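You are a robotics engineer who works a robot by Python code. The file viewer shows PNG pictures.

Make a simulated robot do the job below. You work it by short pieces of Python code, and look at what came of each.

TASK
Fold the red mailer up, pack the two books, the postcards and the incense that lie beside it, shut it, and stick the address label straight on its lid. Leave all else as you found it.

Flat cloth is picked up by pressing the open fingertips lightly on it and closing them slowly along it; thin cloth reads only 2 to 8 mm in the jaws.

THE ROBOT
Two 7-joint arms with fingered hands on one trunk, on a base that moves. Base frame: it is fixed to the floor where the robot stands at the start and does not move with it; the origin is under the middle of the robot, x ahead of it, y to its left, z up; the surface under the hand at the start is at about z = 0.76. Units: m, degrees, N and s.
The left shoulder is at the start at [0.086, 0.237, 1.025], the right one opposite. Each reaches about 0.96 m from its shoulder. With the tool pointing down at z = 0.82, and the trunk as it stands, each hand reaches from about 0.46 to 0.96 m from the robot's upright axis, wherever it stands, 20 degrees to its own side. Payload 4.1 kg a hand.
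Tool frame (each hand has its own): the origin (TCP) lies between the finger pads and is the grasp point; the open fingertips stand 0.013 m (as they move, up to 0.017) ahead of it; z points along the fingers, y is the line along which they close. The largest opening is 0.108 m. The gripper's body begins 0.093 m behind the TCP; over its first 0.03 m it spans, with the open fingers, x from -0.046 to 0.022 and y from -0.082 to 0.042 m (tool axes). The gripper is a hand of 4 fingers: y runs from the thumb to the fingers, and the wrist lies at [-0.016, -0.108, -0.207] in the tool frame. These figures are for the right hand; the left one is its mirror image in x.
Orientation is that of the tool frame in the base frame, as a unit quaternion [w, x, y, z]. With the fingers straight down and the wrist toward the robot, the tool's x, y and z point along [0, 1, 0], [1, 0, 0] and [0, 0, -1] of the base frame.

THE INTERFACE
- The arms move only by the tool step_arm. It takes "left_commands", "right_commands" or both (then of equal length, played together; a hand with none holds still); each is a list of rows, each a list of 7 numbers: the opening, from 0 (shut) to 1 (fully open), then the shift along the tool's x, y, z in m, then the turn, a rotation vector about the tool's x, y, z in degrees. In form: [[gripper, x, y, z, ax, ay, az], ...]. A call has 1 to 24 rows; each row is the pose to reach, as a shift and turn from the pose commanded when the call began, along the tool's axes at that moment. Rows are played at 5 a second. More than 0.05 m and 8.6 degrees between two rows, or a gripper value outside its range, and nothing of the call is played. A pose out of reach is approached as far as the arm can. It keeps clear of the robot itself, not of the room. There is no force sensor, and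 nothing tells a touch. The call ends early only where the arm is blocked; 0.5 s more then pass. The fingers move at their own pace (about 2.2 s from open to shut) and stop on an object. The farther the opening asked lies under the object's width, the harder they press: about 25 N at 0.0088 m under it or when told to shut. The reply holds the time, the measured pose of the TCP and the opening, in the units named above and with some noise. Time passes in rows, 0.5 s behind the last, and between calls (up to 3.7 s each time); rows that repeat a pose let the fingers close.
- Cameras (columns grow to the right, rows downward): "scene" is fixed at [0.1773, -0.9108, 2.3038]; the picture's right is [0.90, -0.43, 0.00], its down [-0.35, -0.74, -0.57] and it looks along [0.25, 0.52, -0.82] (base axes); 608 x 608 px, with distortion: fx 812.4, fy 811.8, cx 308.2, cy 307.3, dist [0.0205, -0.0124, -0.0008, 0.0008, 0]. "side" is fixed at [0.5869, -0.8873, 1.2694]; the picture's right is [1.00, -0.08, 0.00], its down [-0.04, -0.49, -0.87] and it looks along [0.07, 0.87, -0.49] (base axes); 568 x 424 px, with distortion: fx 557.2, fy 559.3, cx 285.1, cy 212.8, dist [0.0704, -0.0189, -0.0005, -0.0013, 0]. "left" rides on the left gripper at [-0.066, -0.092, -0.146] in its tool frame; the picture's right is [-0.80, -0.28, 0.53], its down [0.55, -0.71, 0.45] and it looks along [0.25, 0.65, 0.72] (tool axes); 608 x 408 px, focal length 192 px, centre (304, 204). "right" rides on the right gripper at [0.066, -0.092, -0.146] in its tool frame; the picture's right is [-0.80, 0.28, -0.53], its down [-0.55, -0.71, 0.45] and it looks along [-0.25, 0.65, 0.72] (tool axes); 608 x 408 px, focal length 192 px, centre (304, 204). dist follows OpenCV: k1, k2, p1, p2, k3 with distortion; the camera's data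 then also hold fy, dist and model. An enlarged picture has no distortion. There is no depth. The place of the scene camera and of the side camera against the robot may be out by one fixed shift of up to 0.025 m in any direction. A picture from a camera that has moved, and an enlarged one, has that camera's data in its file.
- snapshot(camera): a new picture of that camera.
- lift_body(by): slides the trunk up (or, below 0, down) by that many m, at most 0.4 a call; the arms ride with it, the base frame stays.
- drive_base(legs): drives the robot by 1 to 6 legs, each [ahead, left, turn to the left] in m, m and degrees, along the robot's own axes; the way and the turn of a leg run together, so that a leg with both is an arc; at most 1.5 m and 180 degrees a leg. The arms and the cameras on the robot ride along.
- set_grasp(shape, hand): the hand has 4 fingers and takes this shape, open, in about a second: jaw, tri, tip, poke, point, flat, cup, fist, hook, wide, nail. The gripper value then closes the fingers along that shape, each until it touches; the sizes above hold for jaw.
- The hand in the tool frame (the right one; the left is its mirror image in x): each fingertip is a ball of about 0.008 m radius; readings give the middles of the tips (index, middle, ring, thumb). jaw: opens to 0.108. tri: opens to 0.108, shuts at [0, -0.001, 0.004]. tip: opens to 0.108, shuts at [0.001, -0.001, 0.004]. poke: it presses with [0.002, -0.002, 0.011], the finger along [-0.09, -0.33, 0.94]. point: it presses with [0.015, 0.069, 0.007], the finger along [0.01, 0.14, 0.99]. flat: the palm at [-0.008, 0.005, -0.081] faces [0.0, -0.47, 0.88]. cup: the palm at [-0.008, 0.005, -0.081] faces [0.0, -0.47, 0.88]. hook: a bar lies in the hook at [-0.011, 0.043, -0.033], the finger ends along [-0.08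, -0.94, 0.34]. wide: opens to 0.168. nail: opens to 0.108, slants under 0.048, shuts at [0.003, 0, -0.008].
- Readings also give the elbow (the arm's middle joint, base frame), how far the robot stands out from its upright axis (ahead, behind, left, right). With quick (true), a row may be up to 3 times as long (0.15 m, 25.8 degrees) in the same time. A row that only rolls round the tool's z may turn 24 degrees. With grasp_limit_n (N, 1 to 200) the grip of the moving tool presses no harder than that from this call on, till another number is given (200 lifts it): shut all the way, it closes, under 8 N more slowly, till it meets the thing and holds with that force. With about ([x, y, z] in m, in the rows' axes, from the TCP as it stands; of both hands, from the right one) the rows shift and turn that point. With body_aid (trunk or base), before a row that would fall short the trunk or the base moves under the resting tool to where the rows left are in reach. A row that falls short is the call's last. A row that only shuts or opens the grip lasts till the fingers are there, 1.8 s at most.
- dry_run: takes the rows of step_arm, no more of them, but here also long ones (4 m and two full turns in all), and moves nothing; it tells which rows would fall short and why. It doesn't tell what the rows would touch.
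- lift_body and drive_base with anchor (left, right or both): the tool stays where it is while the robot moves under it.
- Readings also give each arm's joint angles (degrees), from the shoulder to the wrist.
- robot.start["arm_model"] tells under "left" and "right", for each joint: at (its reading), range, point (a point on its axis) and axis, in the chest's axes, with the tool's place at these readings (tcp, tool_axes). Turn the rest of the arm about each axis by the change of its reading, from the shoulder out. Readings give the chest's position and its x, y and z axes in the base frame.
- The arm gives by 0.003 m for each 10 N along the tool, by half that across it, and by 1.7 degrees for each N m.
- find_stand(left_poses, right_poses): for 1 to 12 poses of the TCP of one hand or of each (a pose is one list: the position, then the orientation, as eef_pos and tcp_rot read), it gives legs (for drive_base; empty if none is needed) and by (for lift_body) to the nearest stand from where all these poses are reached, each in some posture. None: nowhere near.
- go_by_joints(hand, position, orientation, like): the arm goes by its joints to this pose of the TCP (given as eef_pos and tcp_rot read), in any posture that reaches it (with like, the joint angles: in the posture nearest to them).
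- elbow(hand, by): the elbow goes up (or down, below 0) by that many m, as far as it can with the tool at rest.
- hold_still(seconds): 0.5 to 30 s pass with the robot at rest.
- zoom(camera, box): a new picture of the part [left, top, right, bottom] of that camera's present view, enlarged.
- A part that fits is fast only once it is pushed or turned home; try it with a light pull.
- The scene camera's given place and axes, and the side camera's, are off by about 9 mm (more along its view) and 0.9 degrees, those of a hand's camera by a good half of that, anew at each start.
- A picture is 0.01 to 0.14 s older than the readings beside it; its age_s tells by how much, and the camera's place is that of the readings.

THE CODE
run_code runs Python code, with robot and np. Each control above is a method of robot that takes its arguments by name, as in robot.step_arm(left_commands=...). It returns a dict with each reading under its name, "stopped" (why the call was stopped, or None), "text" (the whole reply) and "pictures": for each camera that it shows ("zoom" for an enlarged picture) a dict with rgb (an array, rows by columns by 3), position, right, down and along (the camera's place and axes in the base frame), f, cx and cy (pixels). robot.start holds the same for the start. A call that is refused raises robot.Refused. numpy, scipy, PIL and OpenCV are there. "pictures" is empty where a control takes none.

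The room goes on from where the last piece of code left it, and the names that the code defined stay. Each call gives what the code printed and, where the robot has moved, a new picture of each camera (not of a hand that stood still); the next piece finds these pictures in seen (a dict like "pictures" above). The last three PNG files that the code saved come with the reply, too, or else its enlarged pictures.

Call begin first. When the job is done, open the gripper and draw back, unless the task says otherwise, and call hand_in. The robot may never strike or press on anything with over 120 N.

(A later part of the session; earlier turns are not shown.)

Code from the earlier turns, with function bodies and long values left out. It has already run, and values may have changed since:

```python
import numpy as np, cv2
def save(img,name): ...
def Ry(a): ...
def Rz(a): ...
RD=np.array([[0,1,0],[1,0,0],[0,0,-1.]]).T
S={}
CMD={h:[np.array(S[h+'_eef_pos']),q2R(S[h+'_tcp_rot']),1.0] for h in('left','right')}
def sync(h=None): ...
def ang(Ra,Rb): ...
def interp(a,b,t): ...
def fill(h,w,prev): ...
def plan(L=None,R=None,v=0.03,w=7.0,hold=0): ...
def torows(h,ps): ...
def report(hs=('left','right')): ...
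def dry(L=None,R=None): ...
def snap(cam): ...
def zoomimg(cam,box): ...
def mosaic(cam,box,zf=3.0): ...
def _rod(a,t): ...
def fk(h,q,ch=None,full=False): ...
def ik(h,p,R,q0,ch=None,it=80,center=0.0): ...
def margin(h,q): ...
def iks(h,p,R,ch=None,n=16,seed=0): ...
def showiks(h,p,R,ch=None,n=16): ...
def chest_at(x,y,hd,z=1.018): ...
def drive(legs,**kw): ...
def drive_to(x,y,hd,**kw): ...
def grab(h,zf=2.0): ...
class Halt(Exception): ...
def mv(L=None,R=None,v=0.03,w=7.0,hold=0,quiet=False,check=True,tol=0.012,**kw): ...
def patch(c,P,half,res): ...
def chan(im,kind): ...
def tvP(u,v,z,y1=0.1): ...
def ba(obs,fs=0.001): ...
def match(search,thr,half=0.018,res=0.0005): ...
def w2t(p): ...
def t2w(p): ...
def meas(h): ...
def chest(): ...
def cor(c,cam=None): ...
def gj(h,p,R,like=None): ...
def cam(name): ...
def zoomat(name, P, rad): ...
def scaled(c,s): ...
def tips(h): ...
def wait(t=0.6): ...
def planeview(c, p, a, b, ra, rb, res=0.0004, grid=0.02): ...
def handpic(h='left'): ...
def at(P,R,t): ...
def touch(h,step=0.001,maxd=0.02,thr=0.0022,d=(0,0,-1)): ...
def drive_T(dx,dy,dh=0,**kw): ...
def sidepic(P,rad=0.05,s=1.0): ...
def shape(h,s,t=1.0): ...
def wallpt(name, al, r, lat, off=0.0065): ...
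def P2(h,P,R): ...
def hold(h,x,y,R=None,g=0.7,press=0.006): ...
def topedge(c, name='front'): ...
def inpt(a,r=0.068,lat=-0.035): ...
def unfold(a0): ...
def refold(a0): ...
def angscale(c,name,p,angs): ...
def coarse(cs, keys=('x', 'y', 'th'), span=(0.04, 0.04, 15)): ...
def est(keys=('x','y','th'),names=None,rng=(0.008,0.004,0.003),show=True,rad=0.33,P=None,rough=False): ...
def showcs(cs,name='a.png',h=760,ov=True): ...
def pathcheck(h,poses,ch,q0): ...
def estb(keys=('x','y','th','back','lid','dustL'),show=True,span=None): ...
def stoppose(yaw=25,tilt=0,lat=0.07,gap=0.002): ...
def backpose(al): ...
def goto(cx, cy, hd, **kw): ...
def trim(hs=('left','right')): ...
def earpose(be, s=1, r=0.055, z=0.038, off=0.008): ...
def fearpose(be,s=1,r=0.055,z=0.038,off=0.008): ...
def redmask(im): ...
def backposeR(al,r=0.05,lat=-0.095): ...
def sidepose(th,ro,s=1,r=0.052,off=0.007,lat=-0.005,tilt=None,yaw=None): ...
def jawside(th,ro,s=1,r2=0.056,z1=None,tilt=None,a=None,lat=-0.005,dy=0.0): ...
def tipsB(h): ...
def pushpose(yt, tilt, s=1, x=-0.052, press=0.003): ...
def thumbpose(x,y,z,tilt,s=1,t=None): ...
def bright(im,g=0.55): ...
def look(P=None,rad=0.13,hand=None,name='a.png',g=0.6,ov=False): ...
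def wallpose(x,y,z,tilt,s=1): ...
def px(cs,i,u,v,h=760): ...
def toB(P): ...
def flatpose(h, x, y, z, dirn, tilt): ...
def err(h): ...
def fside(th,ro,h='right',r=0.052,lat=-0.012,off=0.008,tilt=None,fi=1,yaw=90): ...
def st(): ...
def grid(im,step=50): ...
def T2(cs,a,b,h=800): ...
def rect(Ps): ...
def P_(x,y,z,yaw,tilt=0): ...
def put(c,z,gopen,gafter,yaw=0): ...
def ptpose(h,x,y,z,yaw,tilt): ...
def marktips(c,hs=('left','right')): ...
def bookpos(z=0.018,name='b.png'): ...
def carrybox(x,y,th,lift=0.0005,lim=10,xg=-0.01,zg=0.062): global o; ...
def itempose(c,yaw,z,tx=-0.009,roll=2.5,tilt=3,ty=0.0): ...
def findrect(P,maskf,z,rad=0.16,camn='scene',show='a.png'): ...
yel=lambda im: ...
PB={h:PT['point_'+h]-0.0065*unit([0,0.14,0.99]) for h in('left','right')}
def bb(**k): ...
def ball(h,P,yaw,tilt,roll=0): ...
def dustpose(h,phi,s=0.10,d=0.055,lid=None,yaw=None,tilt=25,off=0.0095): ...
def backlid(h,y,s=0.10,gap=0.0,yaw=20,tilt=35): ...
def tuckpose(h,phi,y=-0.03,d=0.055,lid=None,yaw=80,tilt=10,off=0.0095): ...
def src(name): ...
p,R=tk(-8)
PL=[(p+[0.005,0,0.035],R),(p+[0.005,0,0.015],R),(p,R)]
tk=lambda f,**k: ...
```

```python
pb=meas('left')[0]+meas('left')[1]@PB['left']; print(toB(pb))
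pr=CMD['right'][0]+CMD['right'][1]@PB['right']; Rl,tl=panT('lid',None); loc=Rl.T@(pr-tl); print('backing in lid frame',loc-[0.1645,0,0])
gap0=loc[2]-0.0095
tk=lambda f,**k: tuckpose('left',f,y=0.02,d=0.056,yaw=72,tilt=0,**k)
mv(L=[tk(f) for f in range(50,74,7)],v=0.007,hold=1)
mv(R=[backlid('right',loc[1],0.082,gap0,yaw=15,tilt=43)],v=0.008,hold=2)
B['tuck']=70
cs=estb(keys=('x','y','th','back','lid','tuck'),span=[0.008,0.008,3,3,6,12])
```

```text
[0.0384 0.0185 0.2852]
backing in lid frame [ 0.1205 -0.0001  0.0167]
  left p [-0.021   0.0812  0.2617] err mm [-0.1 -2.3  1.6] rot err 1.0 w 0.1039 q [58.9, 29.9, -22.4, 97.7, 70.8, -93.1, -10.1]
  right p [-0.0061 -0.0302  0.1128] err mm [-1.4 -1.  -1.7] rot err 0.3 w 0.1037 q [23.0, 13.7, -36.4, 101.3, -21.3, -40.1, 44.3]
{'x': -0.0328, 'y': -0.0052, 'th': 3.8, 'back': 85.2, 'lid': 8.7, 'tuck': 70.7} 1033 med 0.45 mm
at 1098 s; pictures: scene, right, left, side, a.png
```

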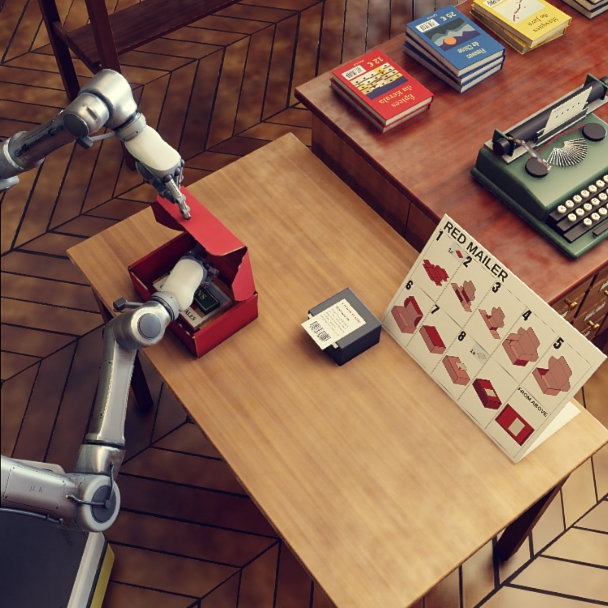

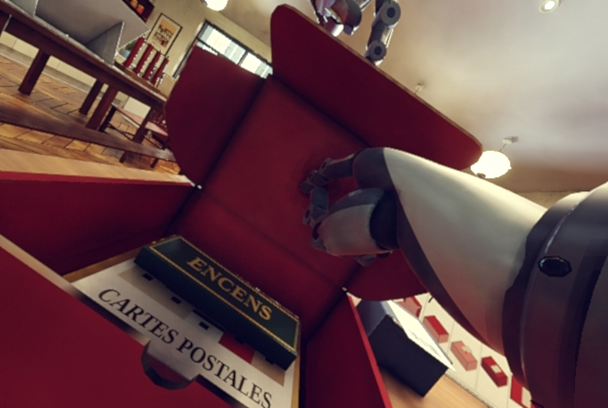

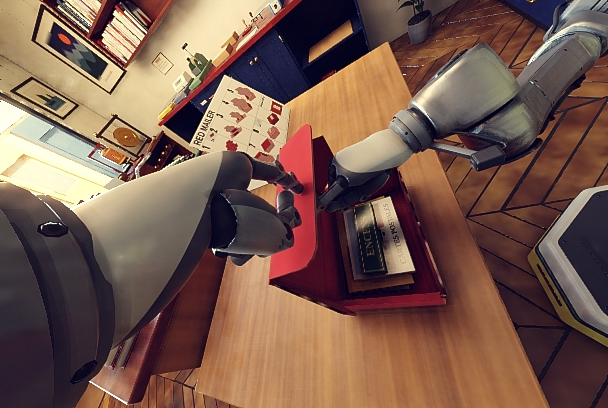

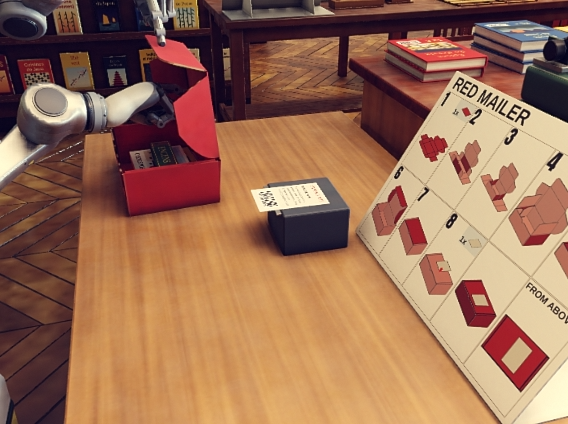

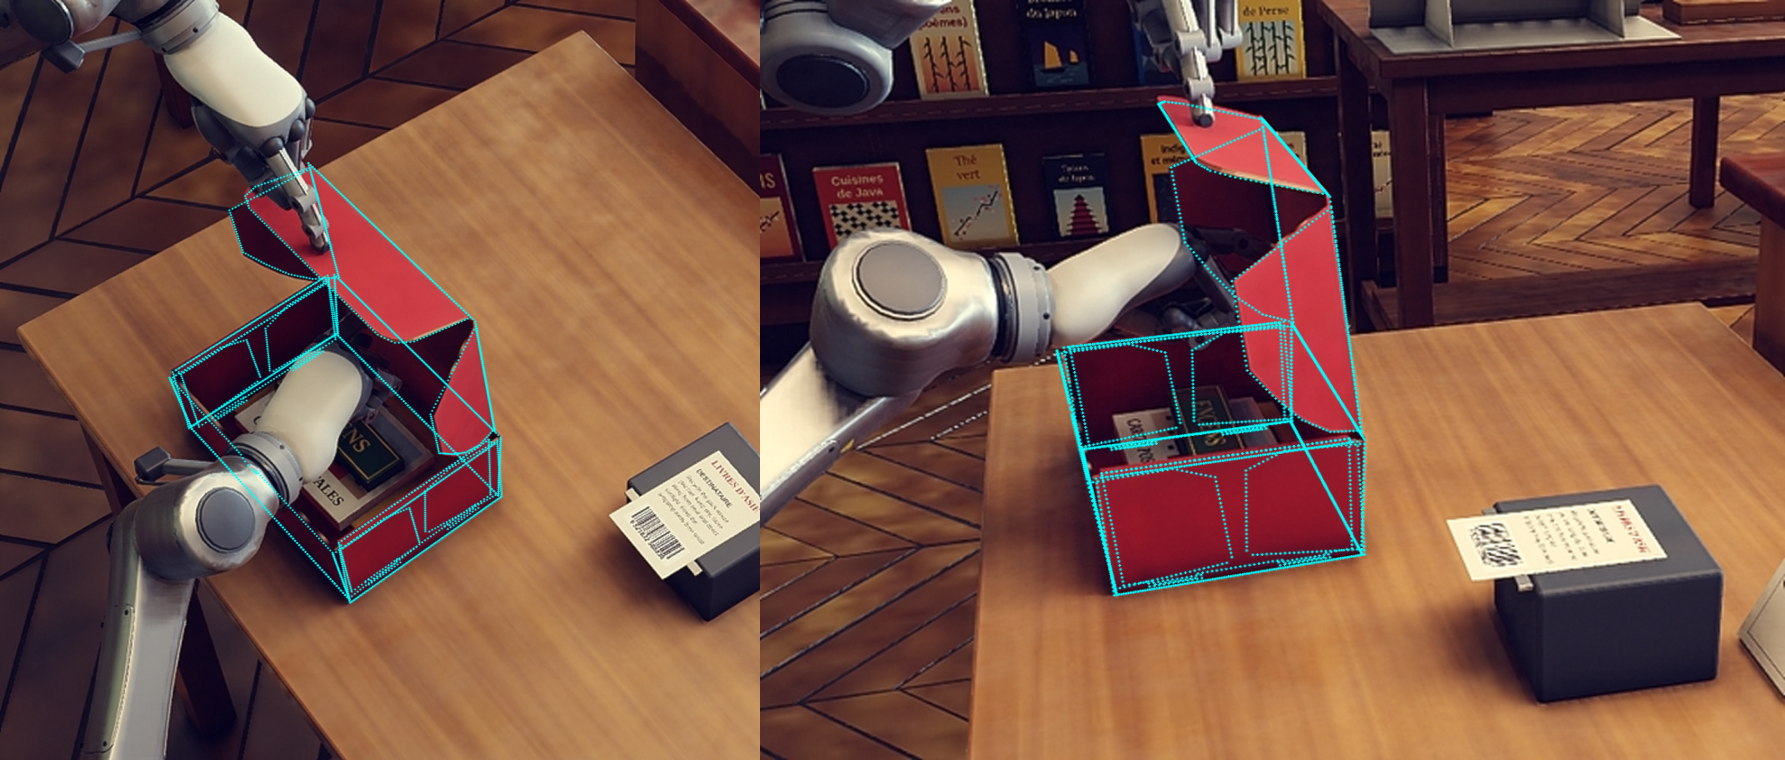

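```python
mv(L=[tk(f) for f in range(77,102,6)],v=0.007,hold=2)
B['tuck']=99
cs=estb(keys=('x','y','th','back','lid','tuck'),span=[0.008,0.008,3,3,6,12],show=False); showcs(cs,'b.png')
mv(L=[tk(f) for f in range(93,44,-8)],v=0.01,quiet=True)
mv(L=[(CMD['left'][0]+[0.0,0.03,0.05],)],hold=1,quiet=True)
mv(R=[(CMD['right'][0]+[-0.03,0,0.0],)],v=0.01,hold=2,quiet=True)
B['tuck']=65
cs=estb(keys=('x','y','th','back','lid','tuck','dustL','dustR'),span=[0.008,0.008,3,3,8,12,6,6])
```

```text
left p [-0.0244  0.0799  0.2357] err mm [-0.6 -3.4  3.9] rot err 0.7 w 0.0 q [56.4, 29.6, -23.4, 98.4, 69.6, -91.6, -11.4]
{'x': -0.0329, 'y': -0.0052, 'th': 3.9, 'back': 85.1, 'lid': 8.9, 'tuck': 93.7} 996 med 0.45 mm
{'x': -0.0331, 'y': -0.0051, 'th': 3.9, 'back': 85.0, 'lid': 1.4, 'tuck': 60.9, 'dustL': 67.1, 'dustR': 70.5} 1099 med 0.57 mm
at 1103 s; pictures: scene, right, left, side, b.png, a.png
```

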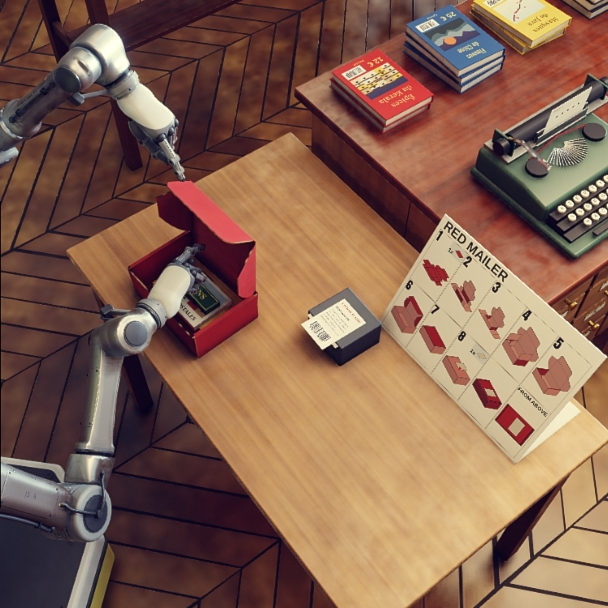

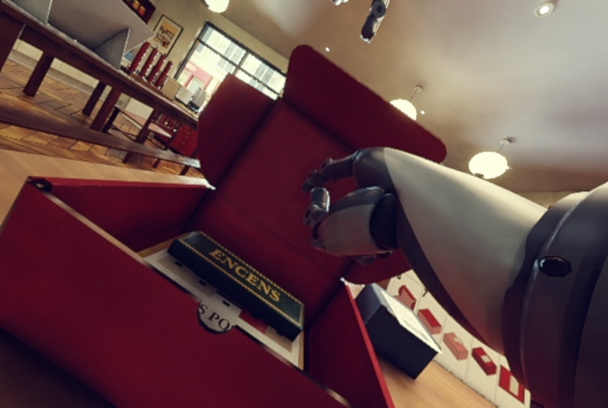

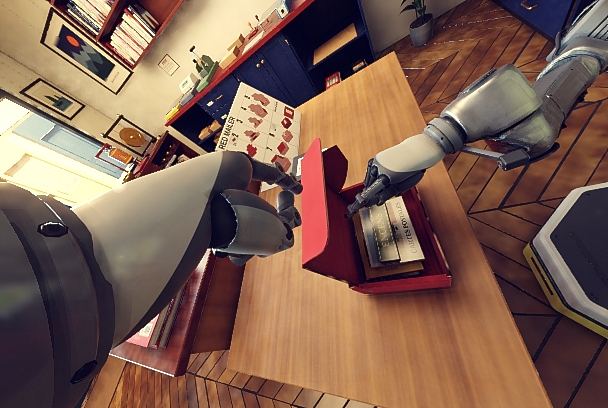

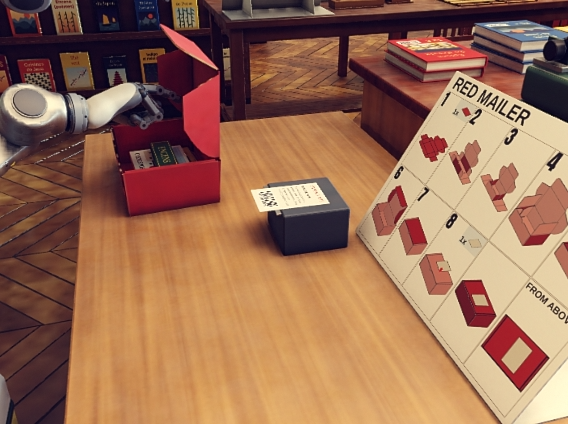

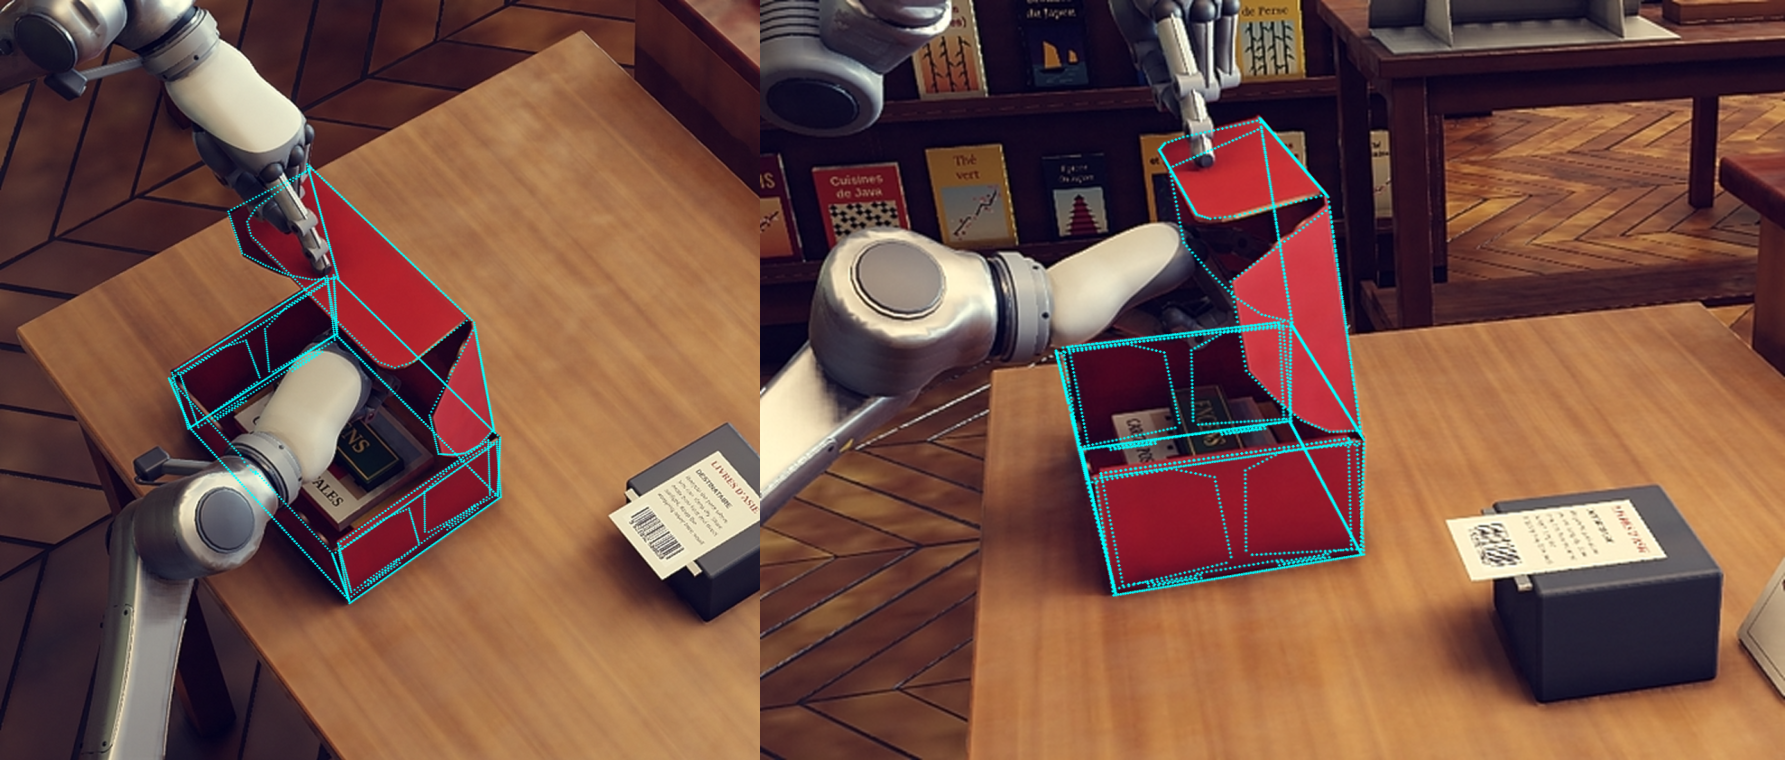

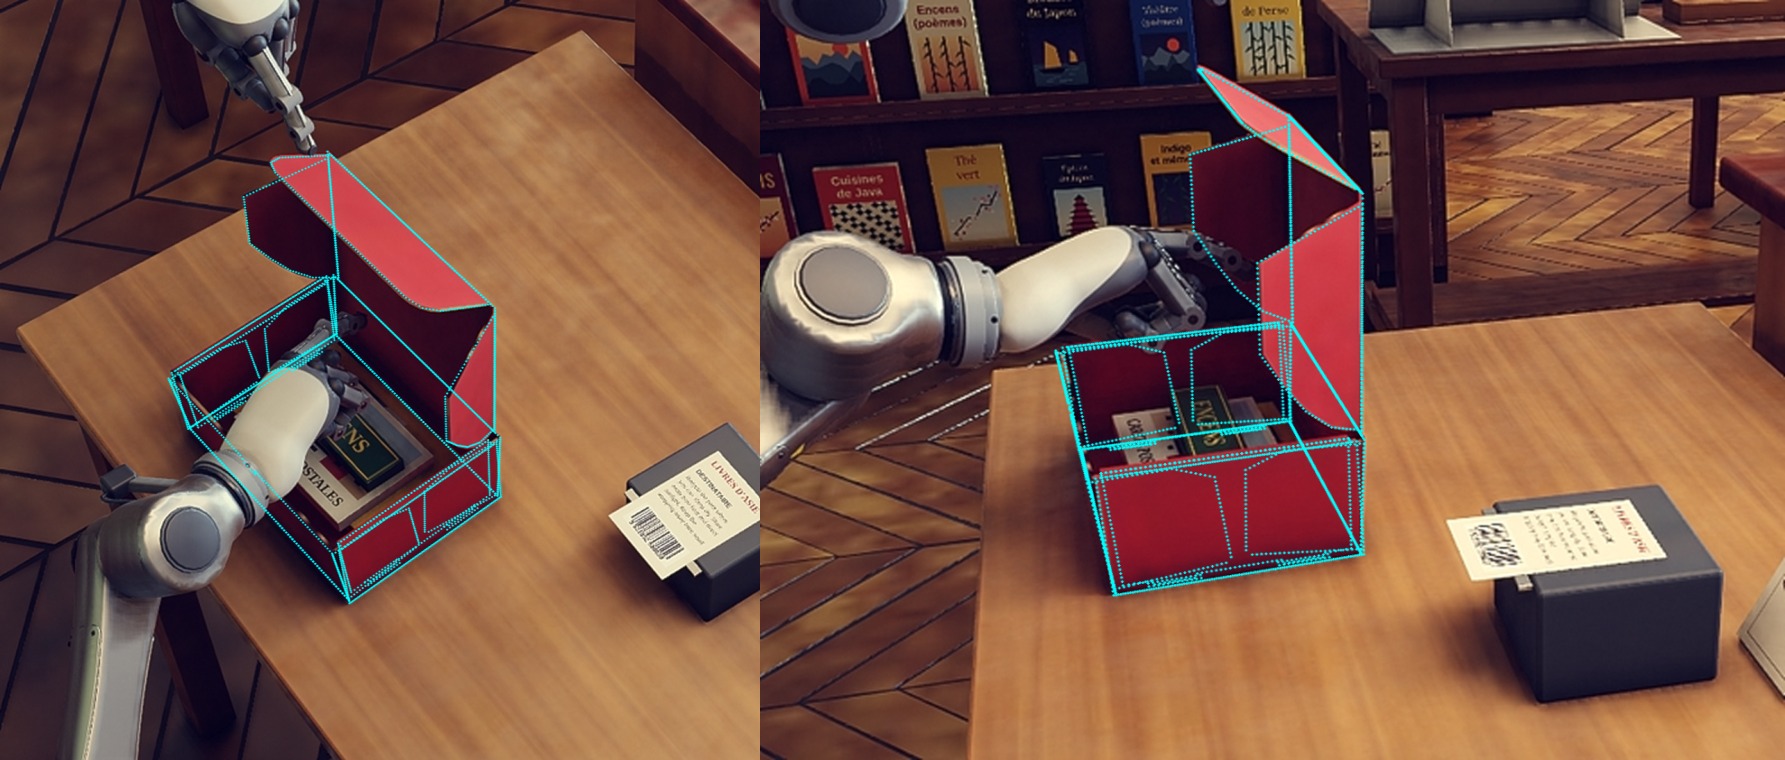

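```python
dp=lambda h,f,lid=None,s=0.118,d=0.042: dustpose(h,f,s=s,d=d,lid=lid,yaw=76,tilt=28)
pl,Rl=dp('left',48); pr,Rr=dp('right',48)
PR=[ball('right',bp(-0.06,-0.01,0.20),20,35),ball('right',bp(-0.09,-0.12,0.22),45,25),ball('right',bp(-0.05,-0.22,0.21),70,25),(pr+[-0.01,-0.045,0],Rr),(pr,Rr)]
PL=[(CMD['left'][0]+[-0.01,0.12,0.0],),ball('left',bp(-0.01,0.24,0.24),-74,20),(pl+[-0.01,0.045,0],Rl),(pl,Rl)]
ch=chest()
print(pathcheck('left',PL[1:]+[dp('left',96,l) for l in range(0,61,15)],ch,S['left_joint angles']))
print(pathcheck('right',PR+[dp('right',96,l) for l in range(0,61,15)],ch,S['right_joint angles']))
mv(L=PL,R=PR,v=0.02,hold=3)
cs=look(P=bp(0.05,0.0,0.17),rad=0.2,g=0.7,ov=False)
```

```text
([44, 43, 46, 50, 50, 45, 42, 42], array([ 28.,  43., -20., 101.,  95., -58., -46.]))
([14, 14, 61, 39, 40, 50, 58, 62, 64, 65], array([ 50.,  55., -67.,  71., -28.,  50.,  81.]))
  left p [0.0255 0.1988 0.1689] err mm [ 0.5 -3.5  2.3] rot err 0.3 w 0.0003 q [42.7, 33.2, -4.8, 82.1, 90.0, -78.3, -48.9]
  right p [ 0.0542 -0.2032  0.1663] err mm [ 1.5 -0.6 -0.3] rot err 0.3 w 0.1037 q [59.4, 44.1, -35.0, 60.1, 120.9, -70.9, -68.3]
at 1112 s; pictures: scene, right, left, side, a.png
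```

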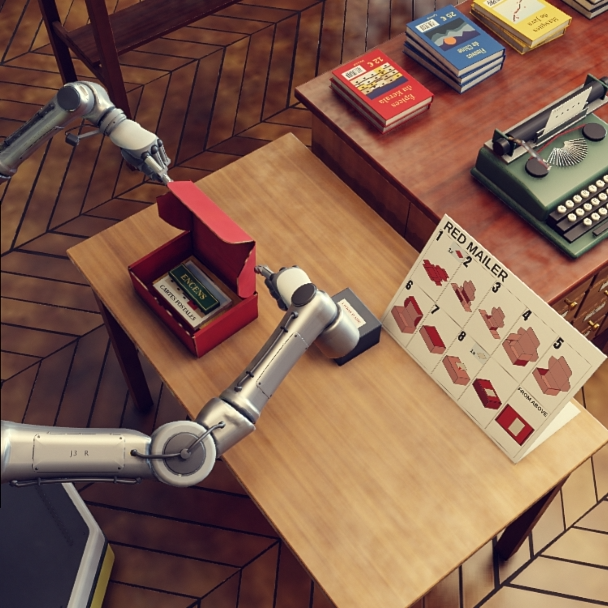

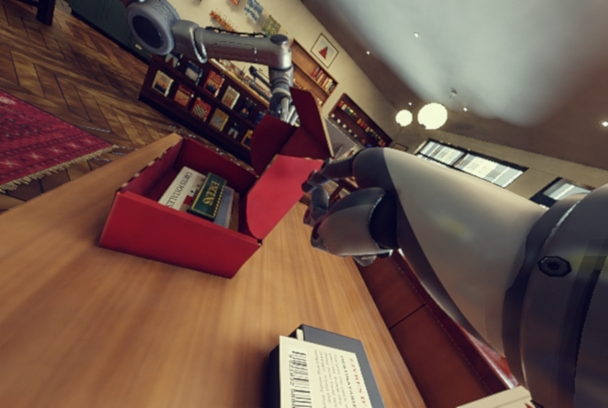

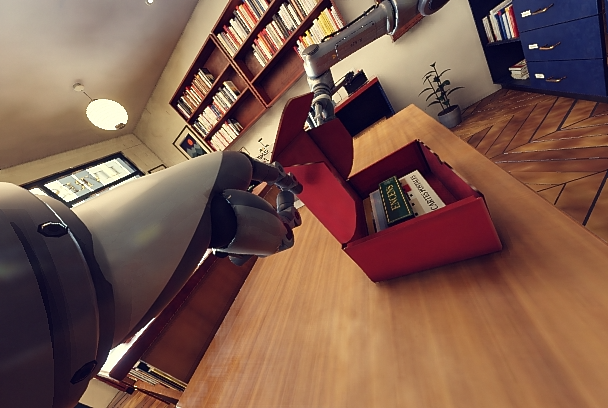

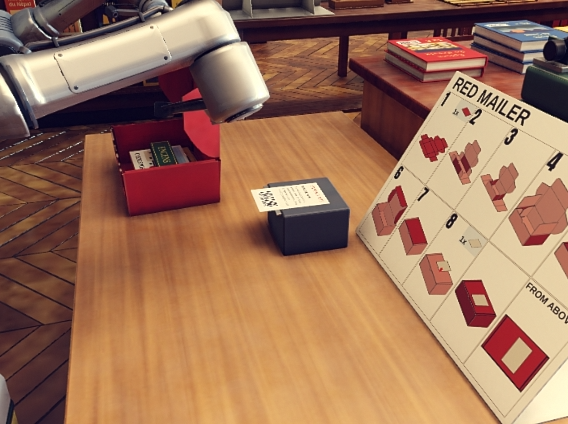

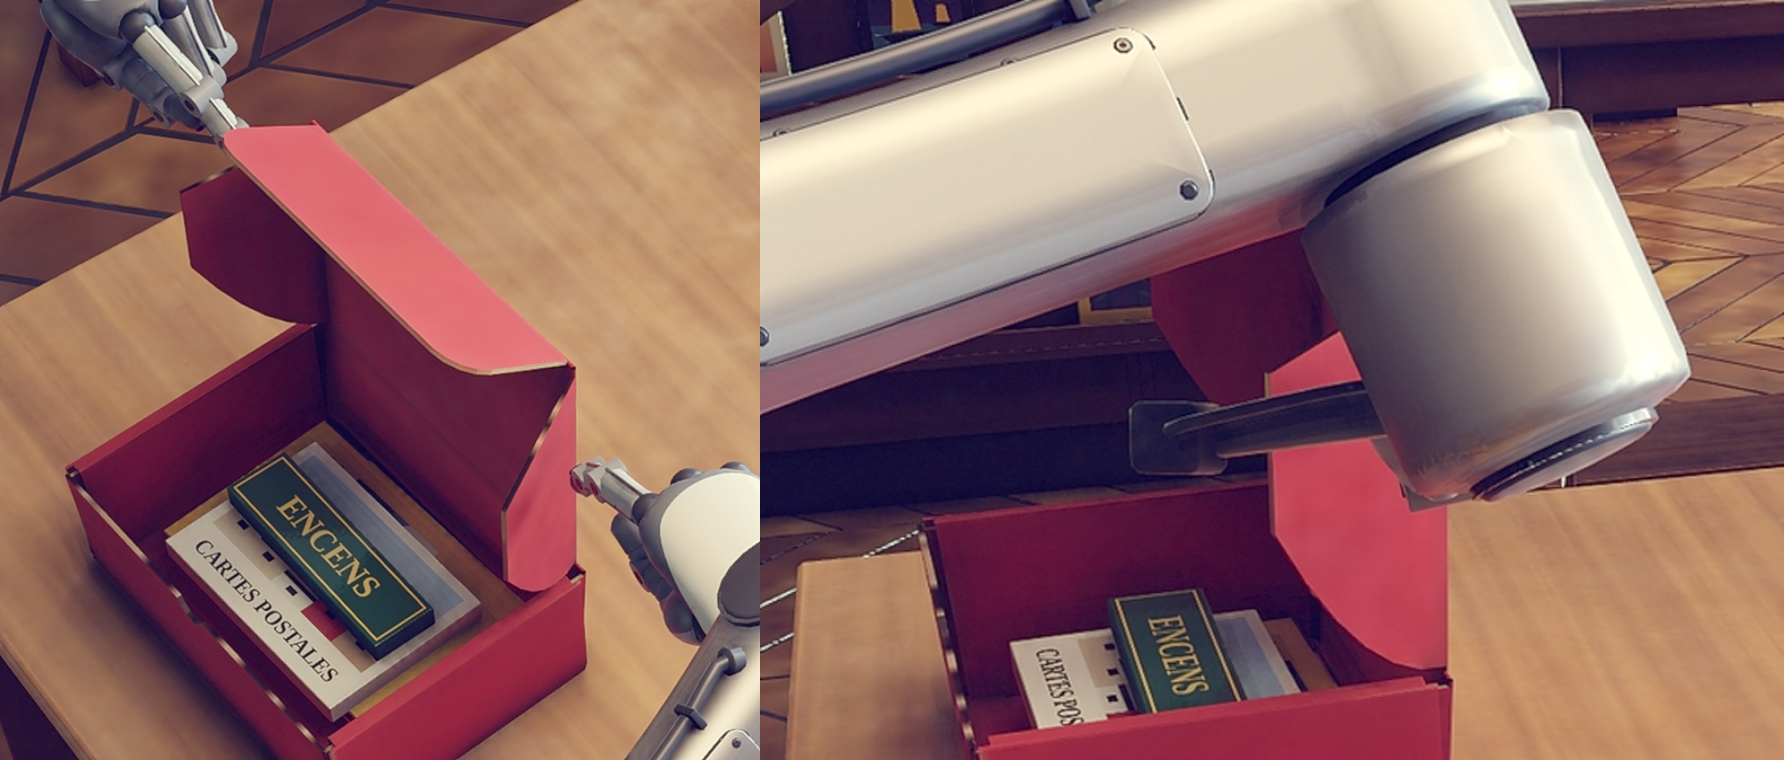

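```python
trim()
fs=list(range(55,97,6))+[96]
mv(L=[dp('left',f) for f in fs],R=[dp('right',f) for f in fs],v=0.005,hold=2)
B.update(dustL=96,dustR=96)
cs=[sceneview(0.25,bp(0.05,0,0.1))]
coarse(cs,keys=('lid','dustL','dustR'),span=[5,8,8]); edgefit(cs,['lid','dustL','dustR'],None,rng=(0.006,0.004,0.003)); showcs(cs)
zl=zoomat('left',bp(0.05,0.11,0.13),0.1); zr=zoomat('right',bp(0.05,-0.11,0.13),0.1)
save(np.hstack([bright(cv2.resize(z['rgb'],(800,int(800*z['rgb'].shape[0]/z['rgb'].shape[1])))[:780],0.7) for z in (zl,zr)]) if zl['rgb'].shape==zr['rgb'].shape else bright(zl['rgb'],0.7),'b.png')
```

```text
left p [0.0091 0.1717 0.1684] err mm [-0.2  0.7  0.7] rot err 0.4 w 0.1038 q [40.7, 32.0, -6.2, 88.2, 87.6, -76.7, -44.2]
  right p [ 0.0323 -0.1738  0.1666] err mm [-0.5  0.  -1.1] rot err 0.3 w 0.0001 q [55.9, 46.2, -36.0, 72.2, 119.1, -64.5, -62.1]
{'lid': 3.8, 'dustL': 100.7, 'dustR': 94.2} 405 med 0.58 mm
at 1117 s; pictures: scene, right, left, side, a.png, b.png
```

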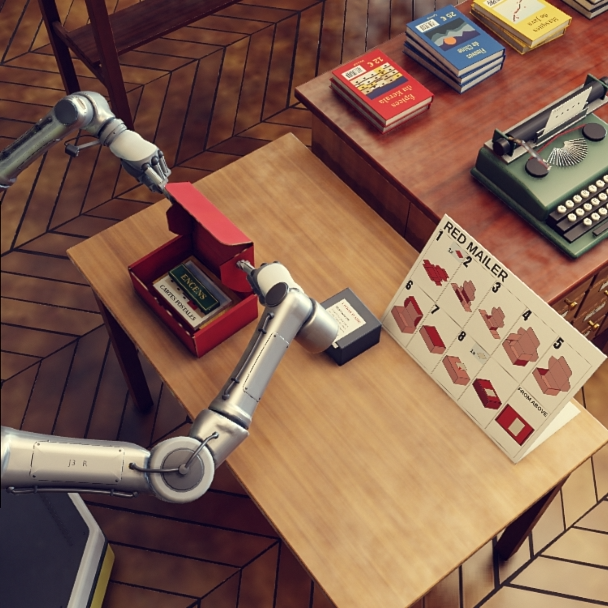

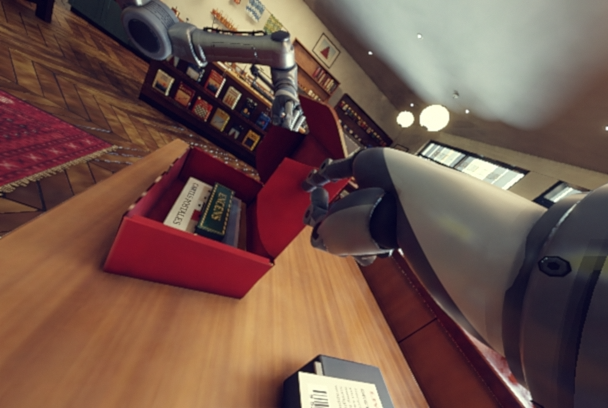

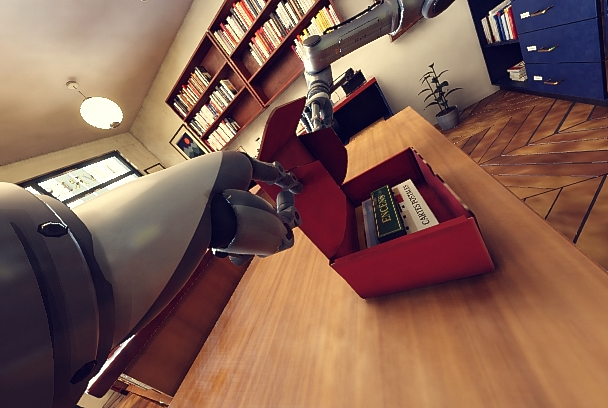

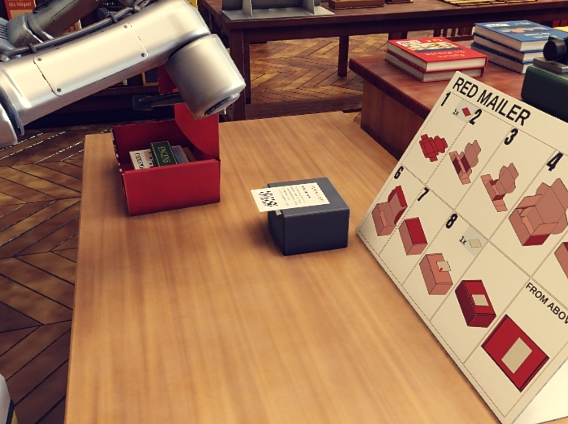

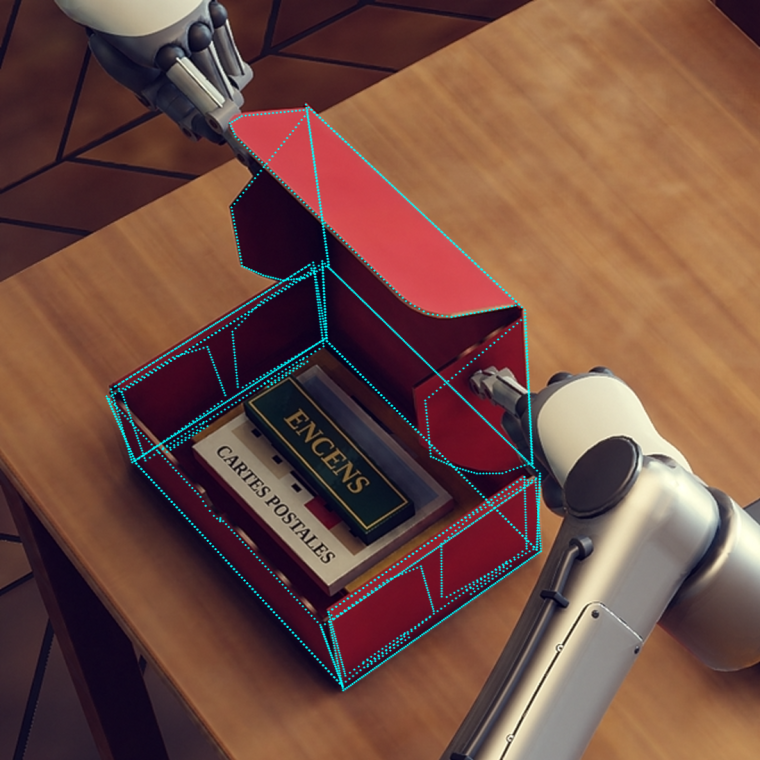

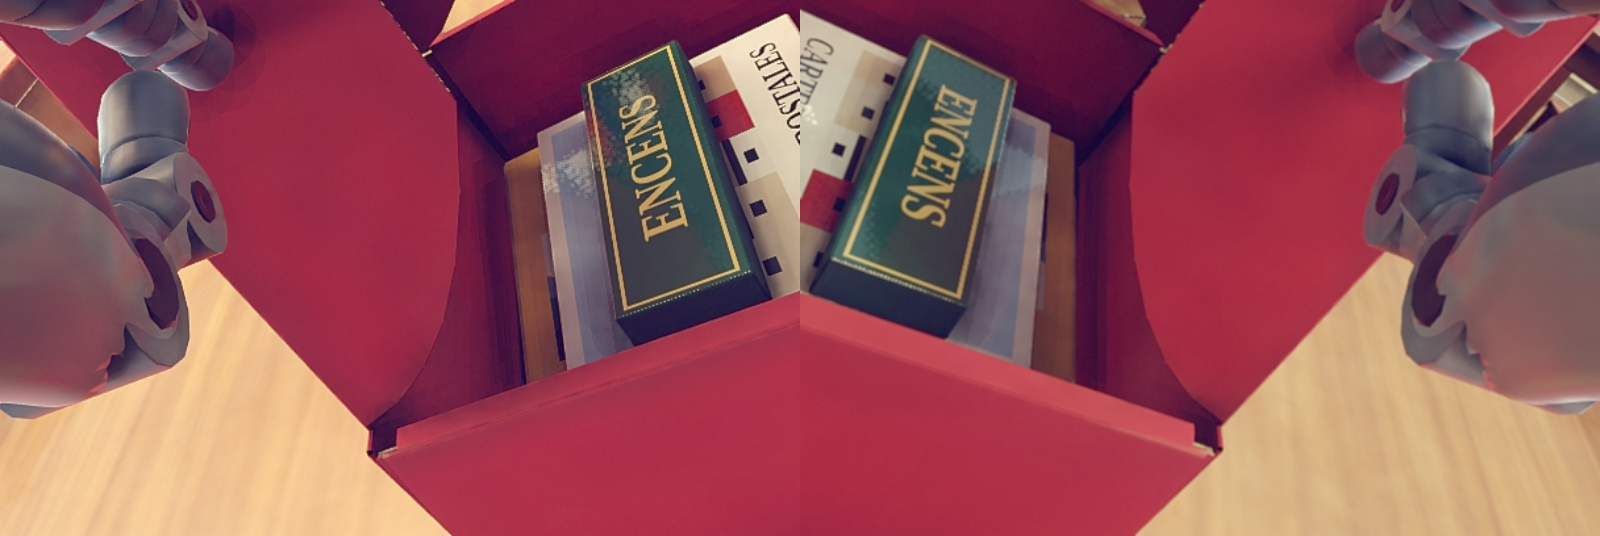

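```python
ls=list(range(6,35,4))
mv(L=[dp('left',96,l) for l in ls],R=[dp('right',95,l) for l in ls],v=0.007,hold=2)
B.update(lid=32,dustL=100,dustR=102)
cs=[sceneview(0.25,bp(0.05,0,0.1)),sideview(0.3,bp(0.05,0,0.12))]
coarse(cs,keys=('x','y','th','back','lid'),span=[0.006,0.006,2,4,10]); edgefit(cs,['x','y','th','back','lid','dustR'],None,rng=(0.006,0.004,0.003)); showcs(cs)
def both(Pl,Pr,rad=0.1,name='b.png',g=0.7):
    ims=[]
    for h,P in (('left',Pl),('right',Pr)):
        z=zoomat(h,P,rad)['rgb']; ims.append(bright(cv2.resize(z,(int(560*z.shape[1]/z.shape[0]),560)),g))
    save(np.hstack(ims),name)
both(bp(0.03,0.11,0.11),bp(0.03,-0.11,0.11),0.12)
```

```text
left p [-0.0509  0.1655  0.1298] err mm [-1.  -1.5  0.1] rot err 0.3 w 0.1038 q [30.4, 32.1, -6.2, 100.4, 85.8, -74.4, -41.6]
  right p [-0.0283 -0.1788  0.1286] err mm [-2.2 -0.2 -1.2] rot err 0.4 w 0.1036 q [46.7, 51.7, -36.5, 87.0, 118.8, -57.3, -59.9]
{'x': -0.0308, 'y': -0.0026, 'th': 3.7, 'back': 85.9, 'lid': 0.5, 'dustR': 102.0} 932 med 0.57 mm
at 1121 s; pictures: scene, right, left, side, a.png, b.png
```

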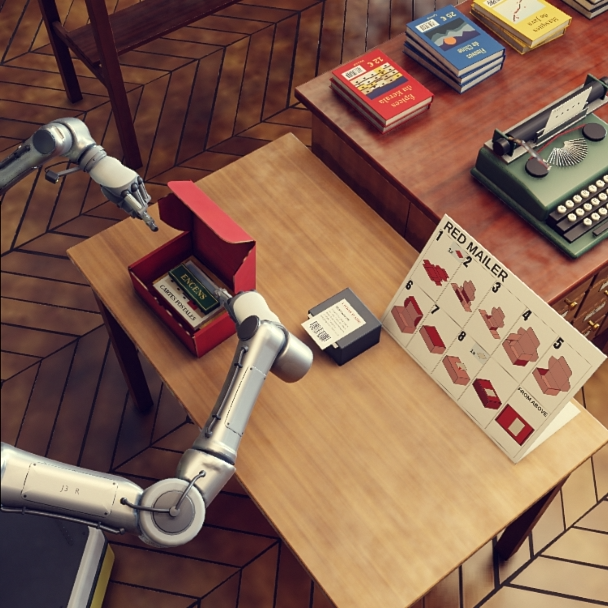

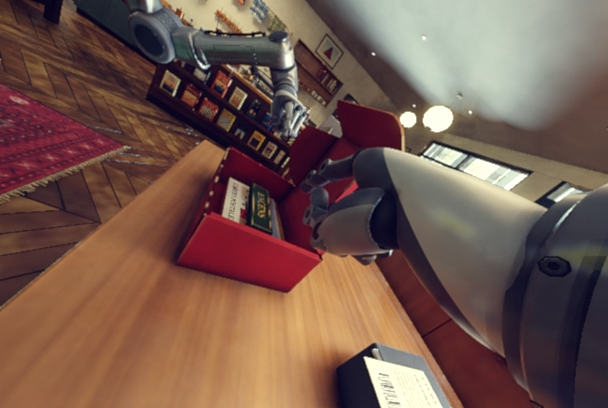

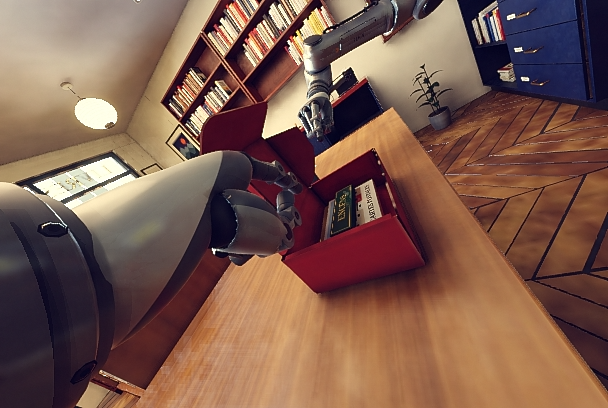

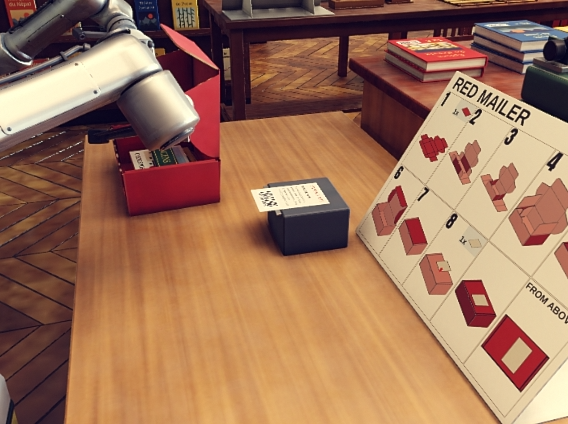

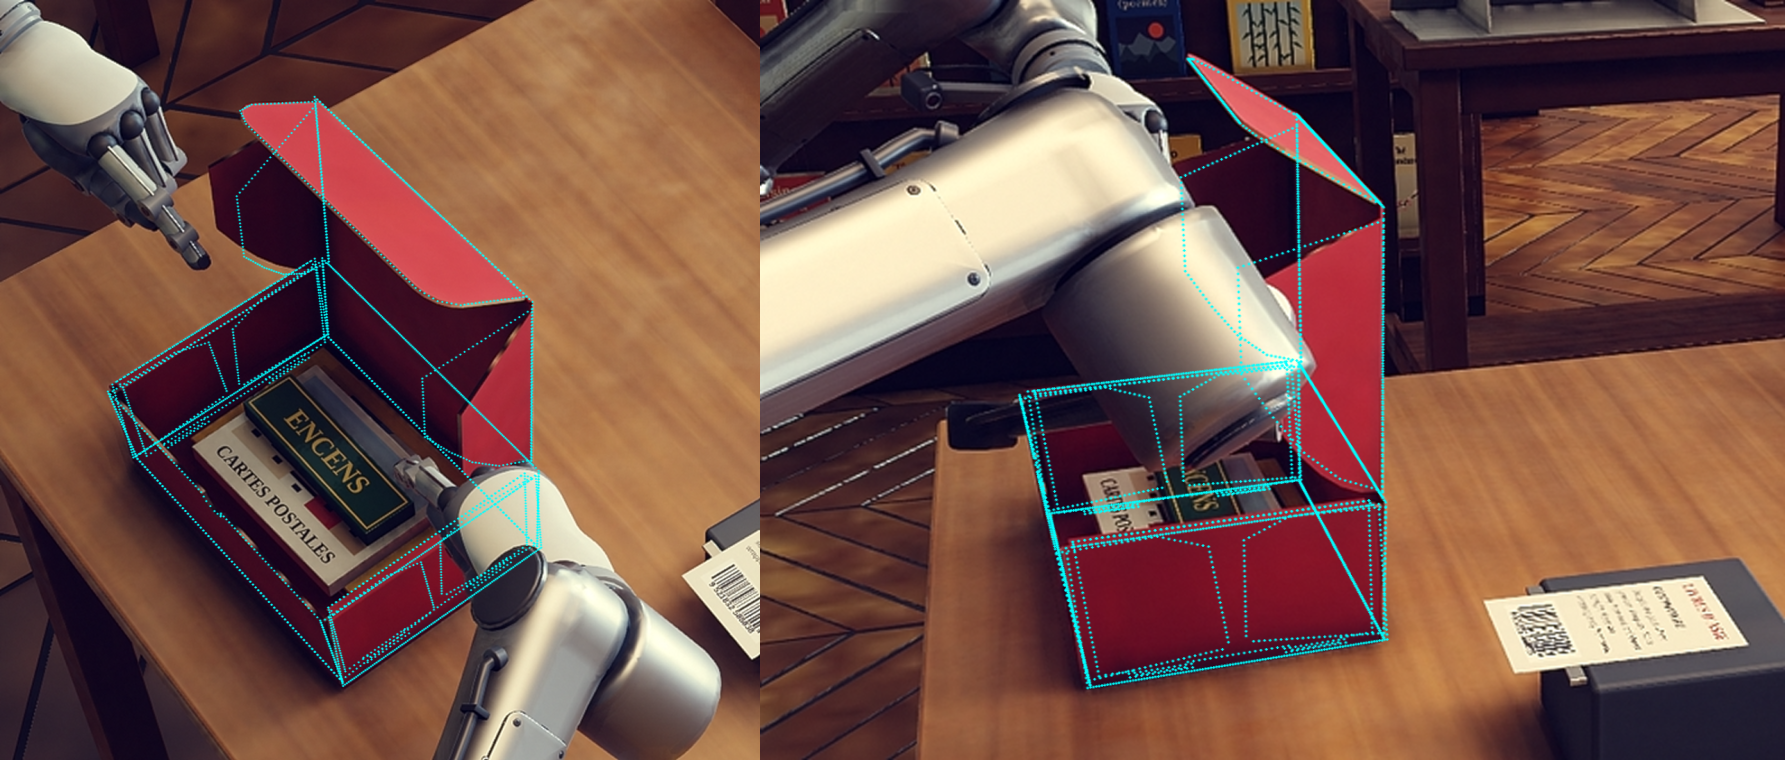

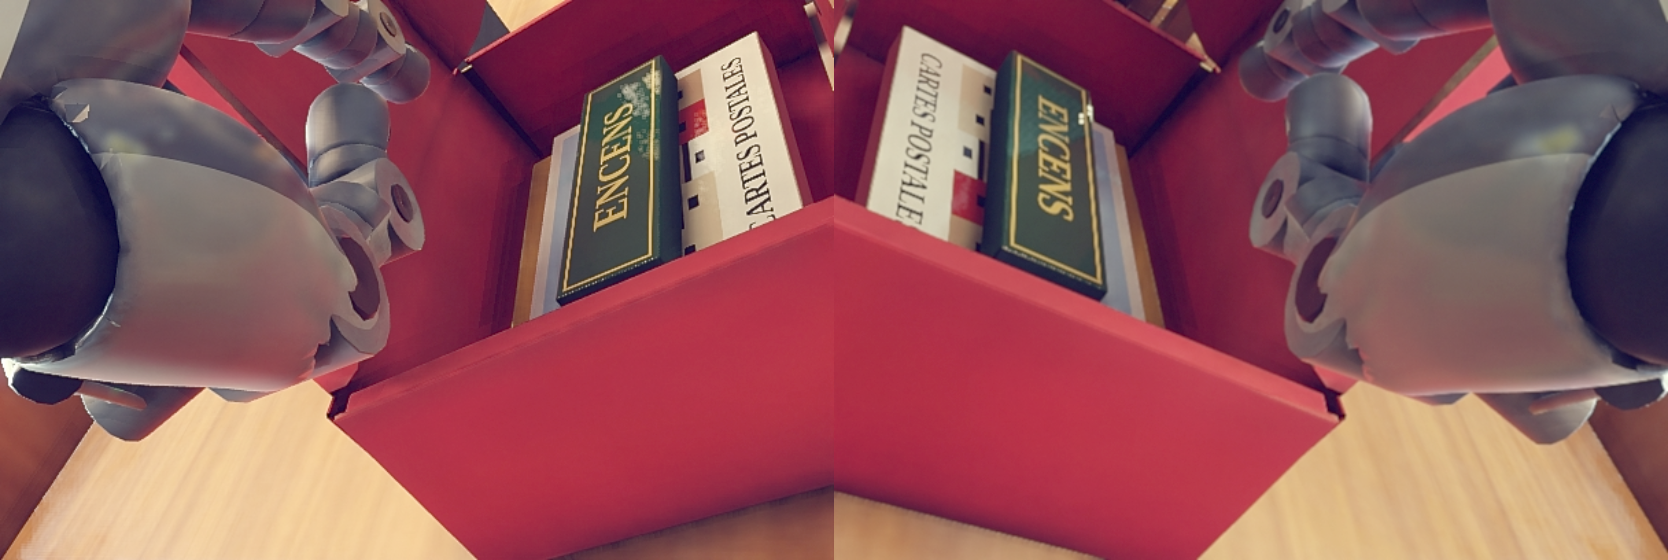

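```python
mv(L=[(CMD['left'][0]+[-0.015,0.06,0.02],),(np.array([-0.06,0.27,0.30]),Rz(-50)@Ry(-8)@RD)],R=[(CMD['right'][0]+[-0.015,-0.06,0.02],),(np.array([-0.06,-0.27,0.30]),Rz(55)@Ry(-8)@RD)],v=0.025,quiet=True)
shape('left','jaw',0); shape('right','jaw')
mv(L=[(CMD['left'][0],CMD['left'][1],0.55)],R=[(CMD['right'][0],CMD['right'][1],0.55)],hold=6)
trim()
print(S['left_fingertips'],S['right_fingertips'])
B.update(x=-0.033,y=-0.005,th=3.9,back=85,lid=1,dustL=72,dustR=74)
cs=estb(keys=('x','y','th','back','lid','tuck','dustL','dustR'),span=[0.004,0.004,2,3,5,6,8,8])
```

```text
left jaw None 0.1021 [[-0.009, 0.0572, 0.0042], [0.0104, 0.0573, 0.0045], [0.0278, 0.0496, 0.0021], [0.0073, -0.0568, 0.0034]]
right jaw None 0.1037 [[0.0077, 0.0617, 0.0029], [-0.0099, 0.0614, 0.0047], [-0.0281, 0.0615, 0.0002], [-0.0069, -0.0607, 0.0014]]
  left p [-0.0599  0.2698  0.3   ] err mm [ 0.1 -0.2 -0. ] rot err 0.3 w 0.0592 q [43.8, 50.7, -6.3, 111.8, 78.5, -88.9, -2.7]
  right p [-0.0624 -0.2686  0.2977] err mm [-2.4  1.4 -2.3] rot err 0.5 w 0.0593 q [61.1, 76.3, -43.9, 111.2, 100.1, -56.0, -7.7]
[[-0.0088, 0.0364, 0.0038], [0.01, 0.0379, 0.0032], [0.0273, 0.0382, -0.0004], [0.0042, -0.0384, 0.0025]] [[0.0077, 0.037, 0.0047], [-0.01, 0.0363, 0.0043], [-0.0277, 0.0383, 0.0], [-0.0036, -0.0378, 0.0031]]
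{'x': -0.0352, 'y': -0.0027, 'th': 3.8, 'back': 83.1, 'lid': 3.1, 'tuck': 62.3, 'dustL': 77.2, 'dustR': 79.8} 859 med 0.72 mm
at 1131 s; pictures: scene, right, left, side, a.png
```

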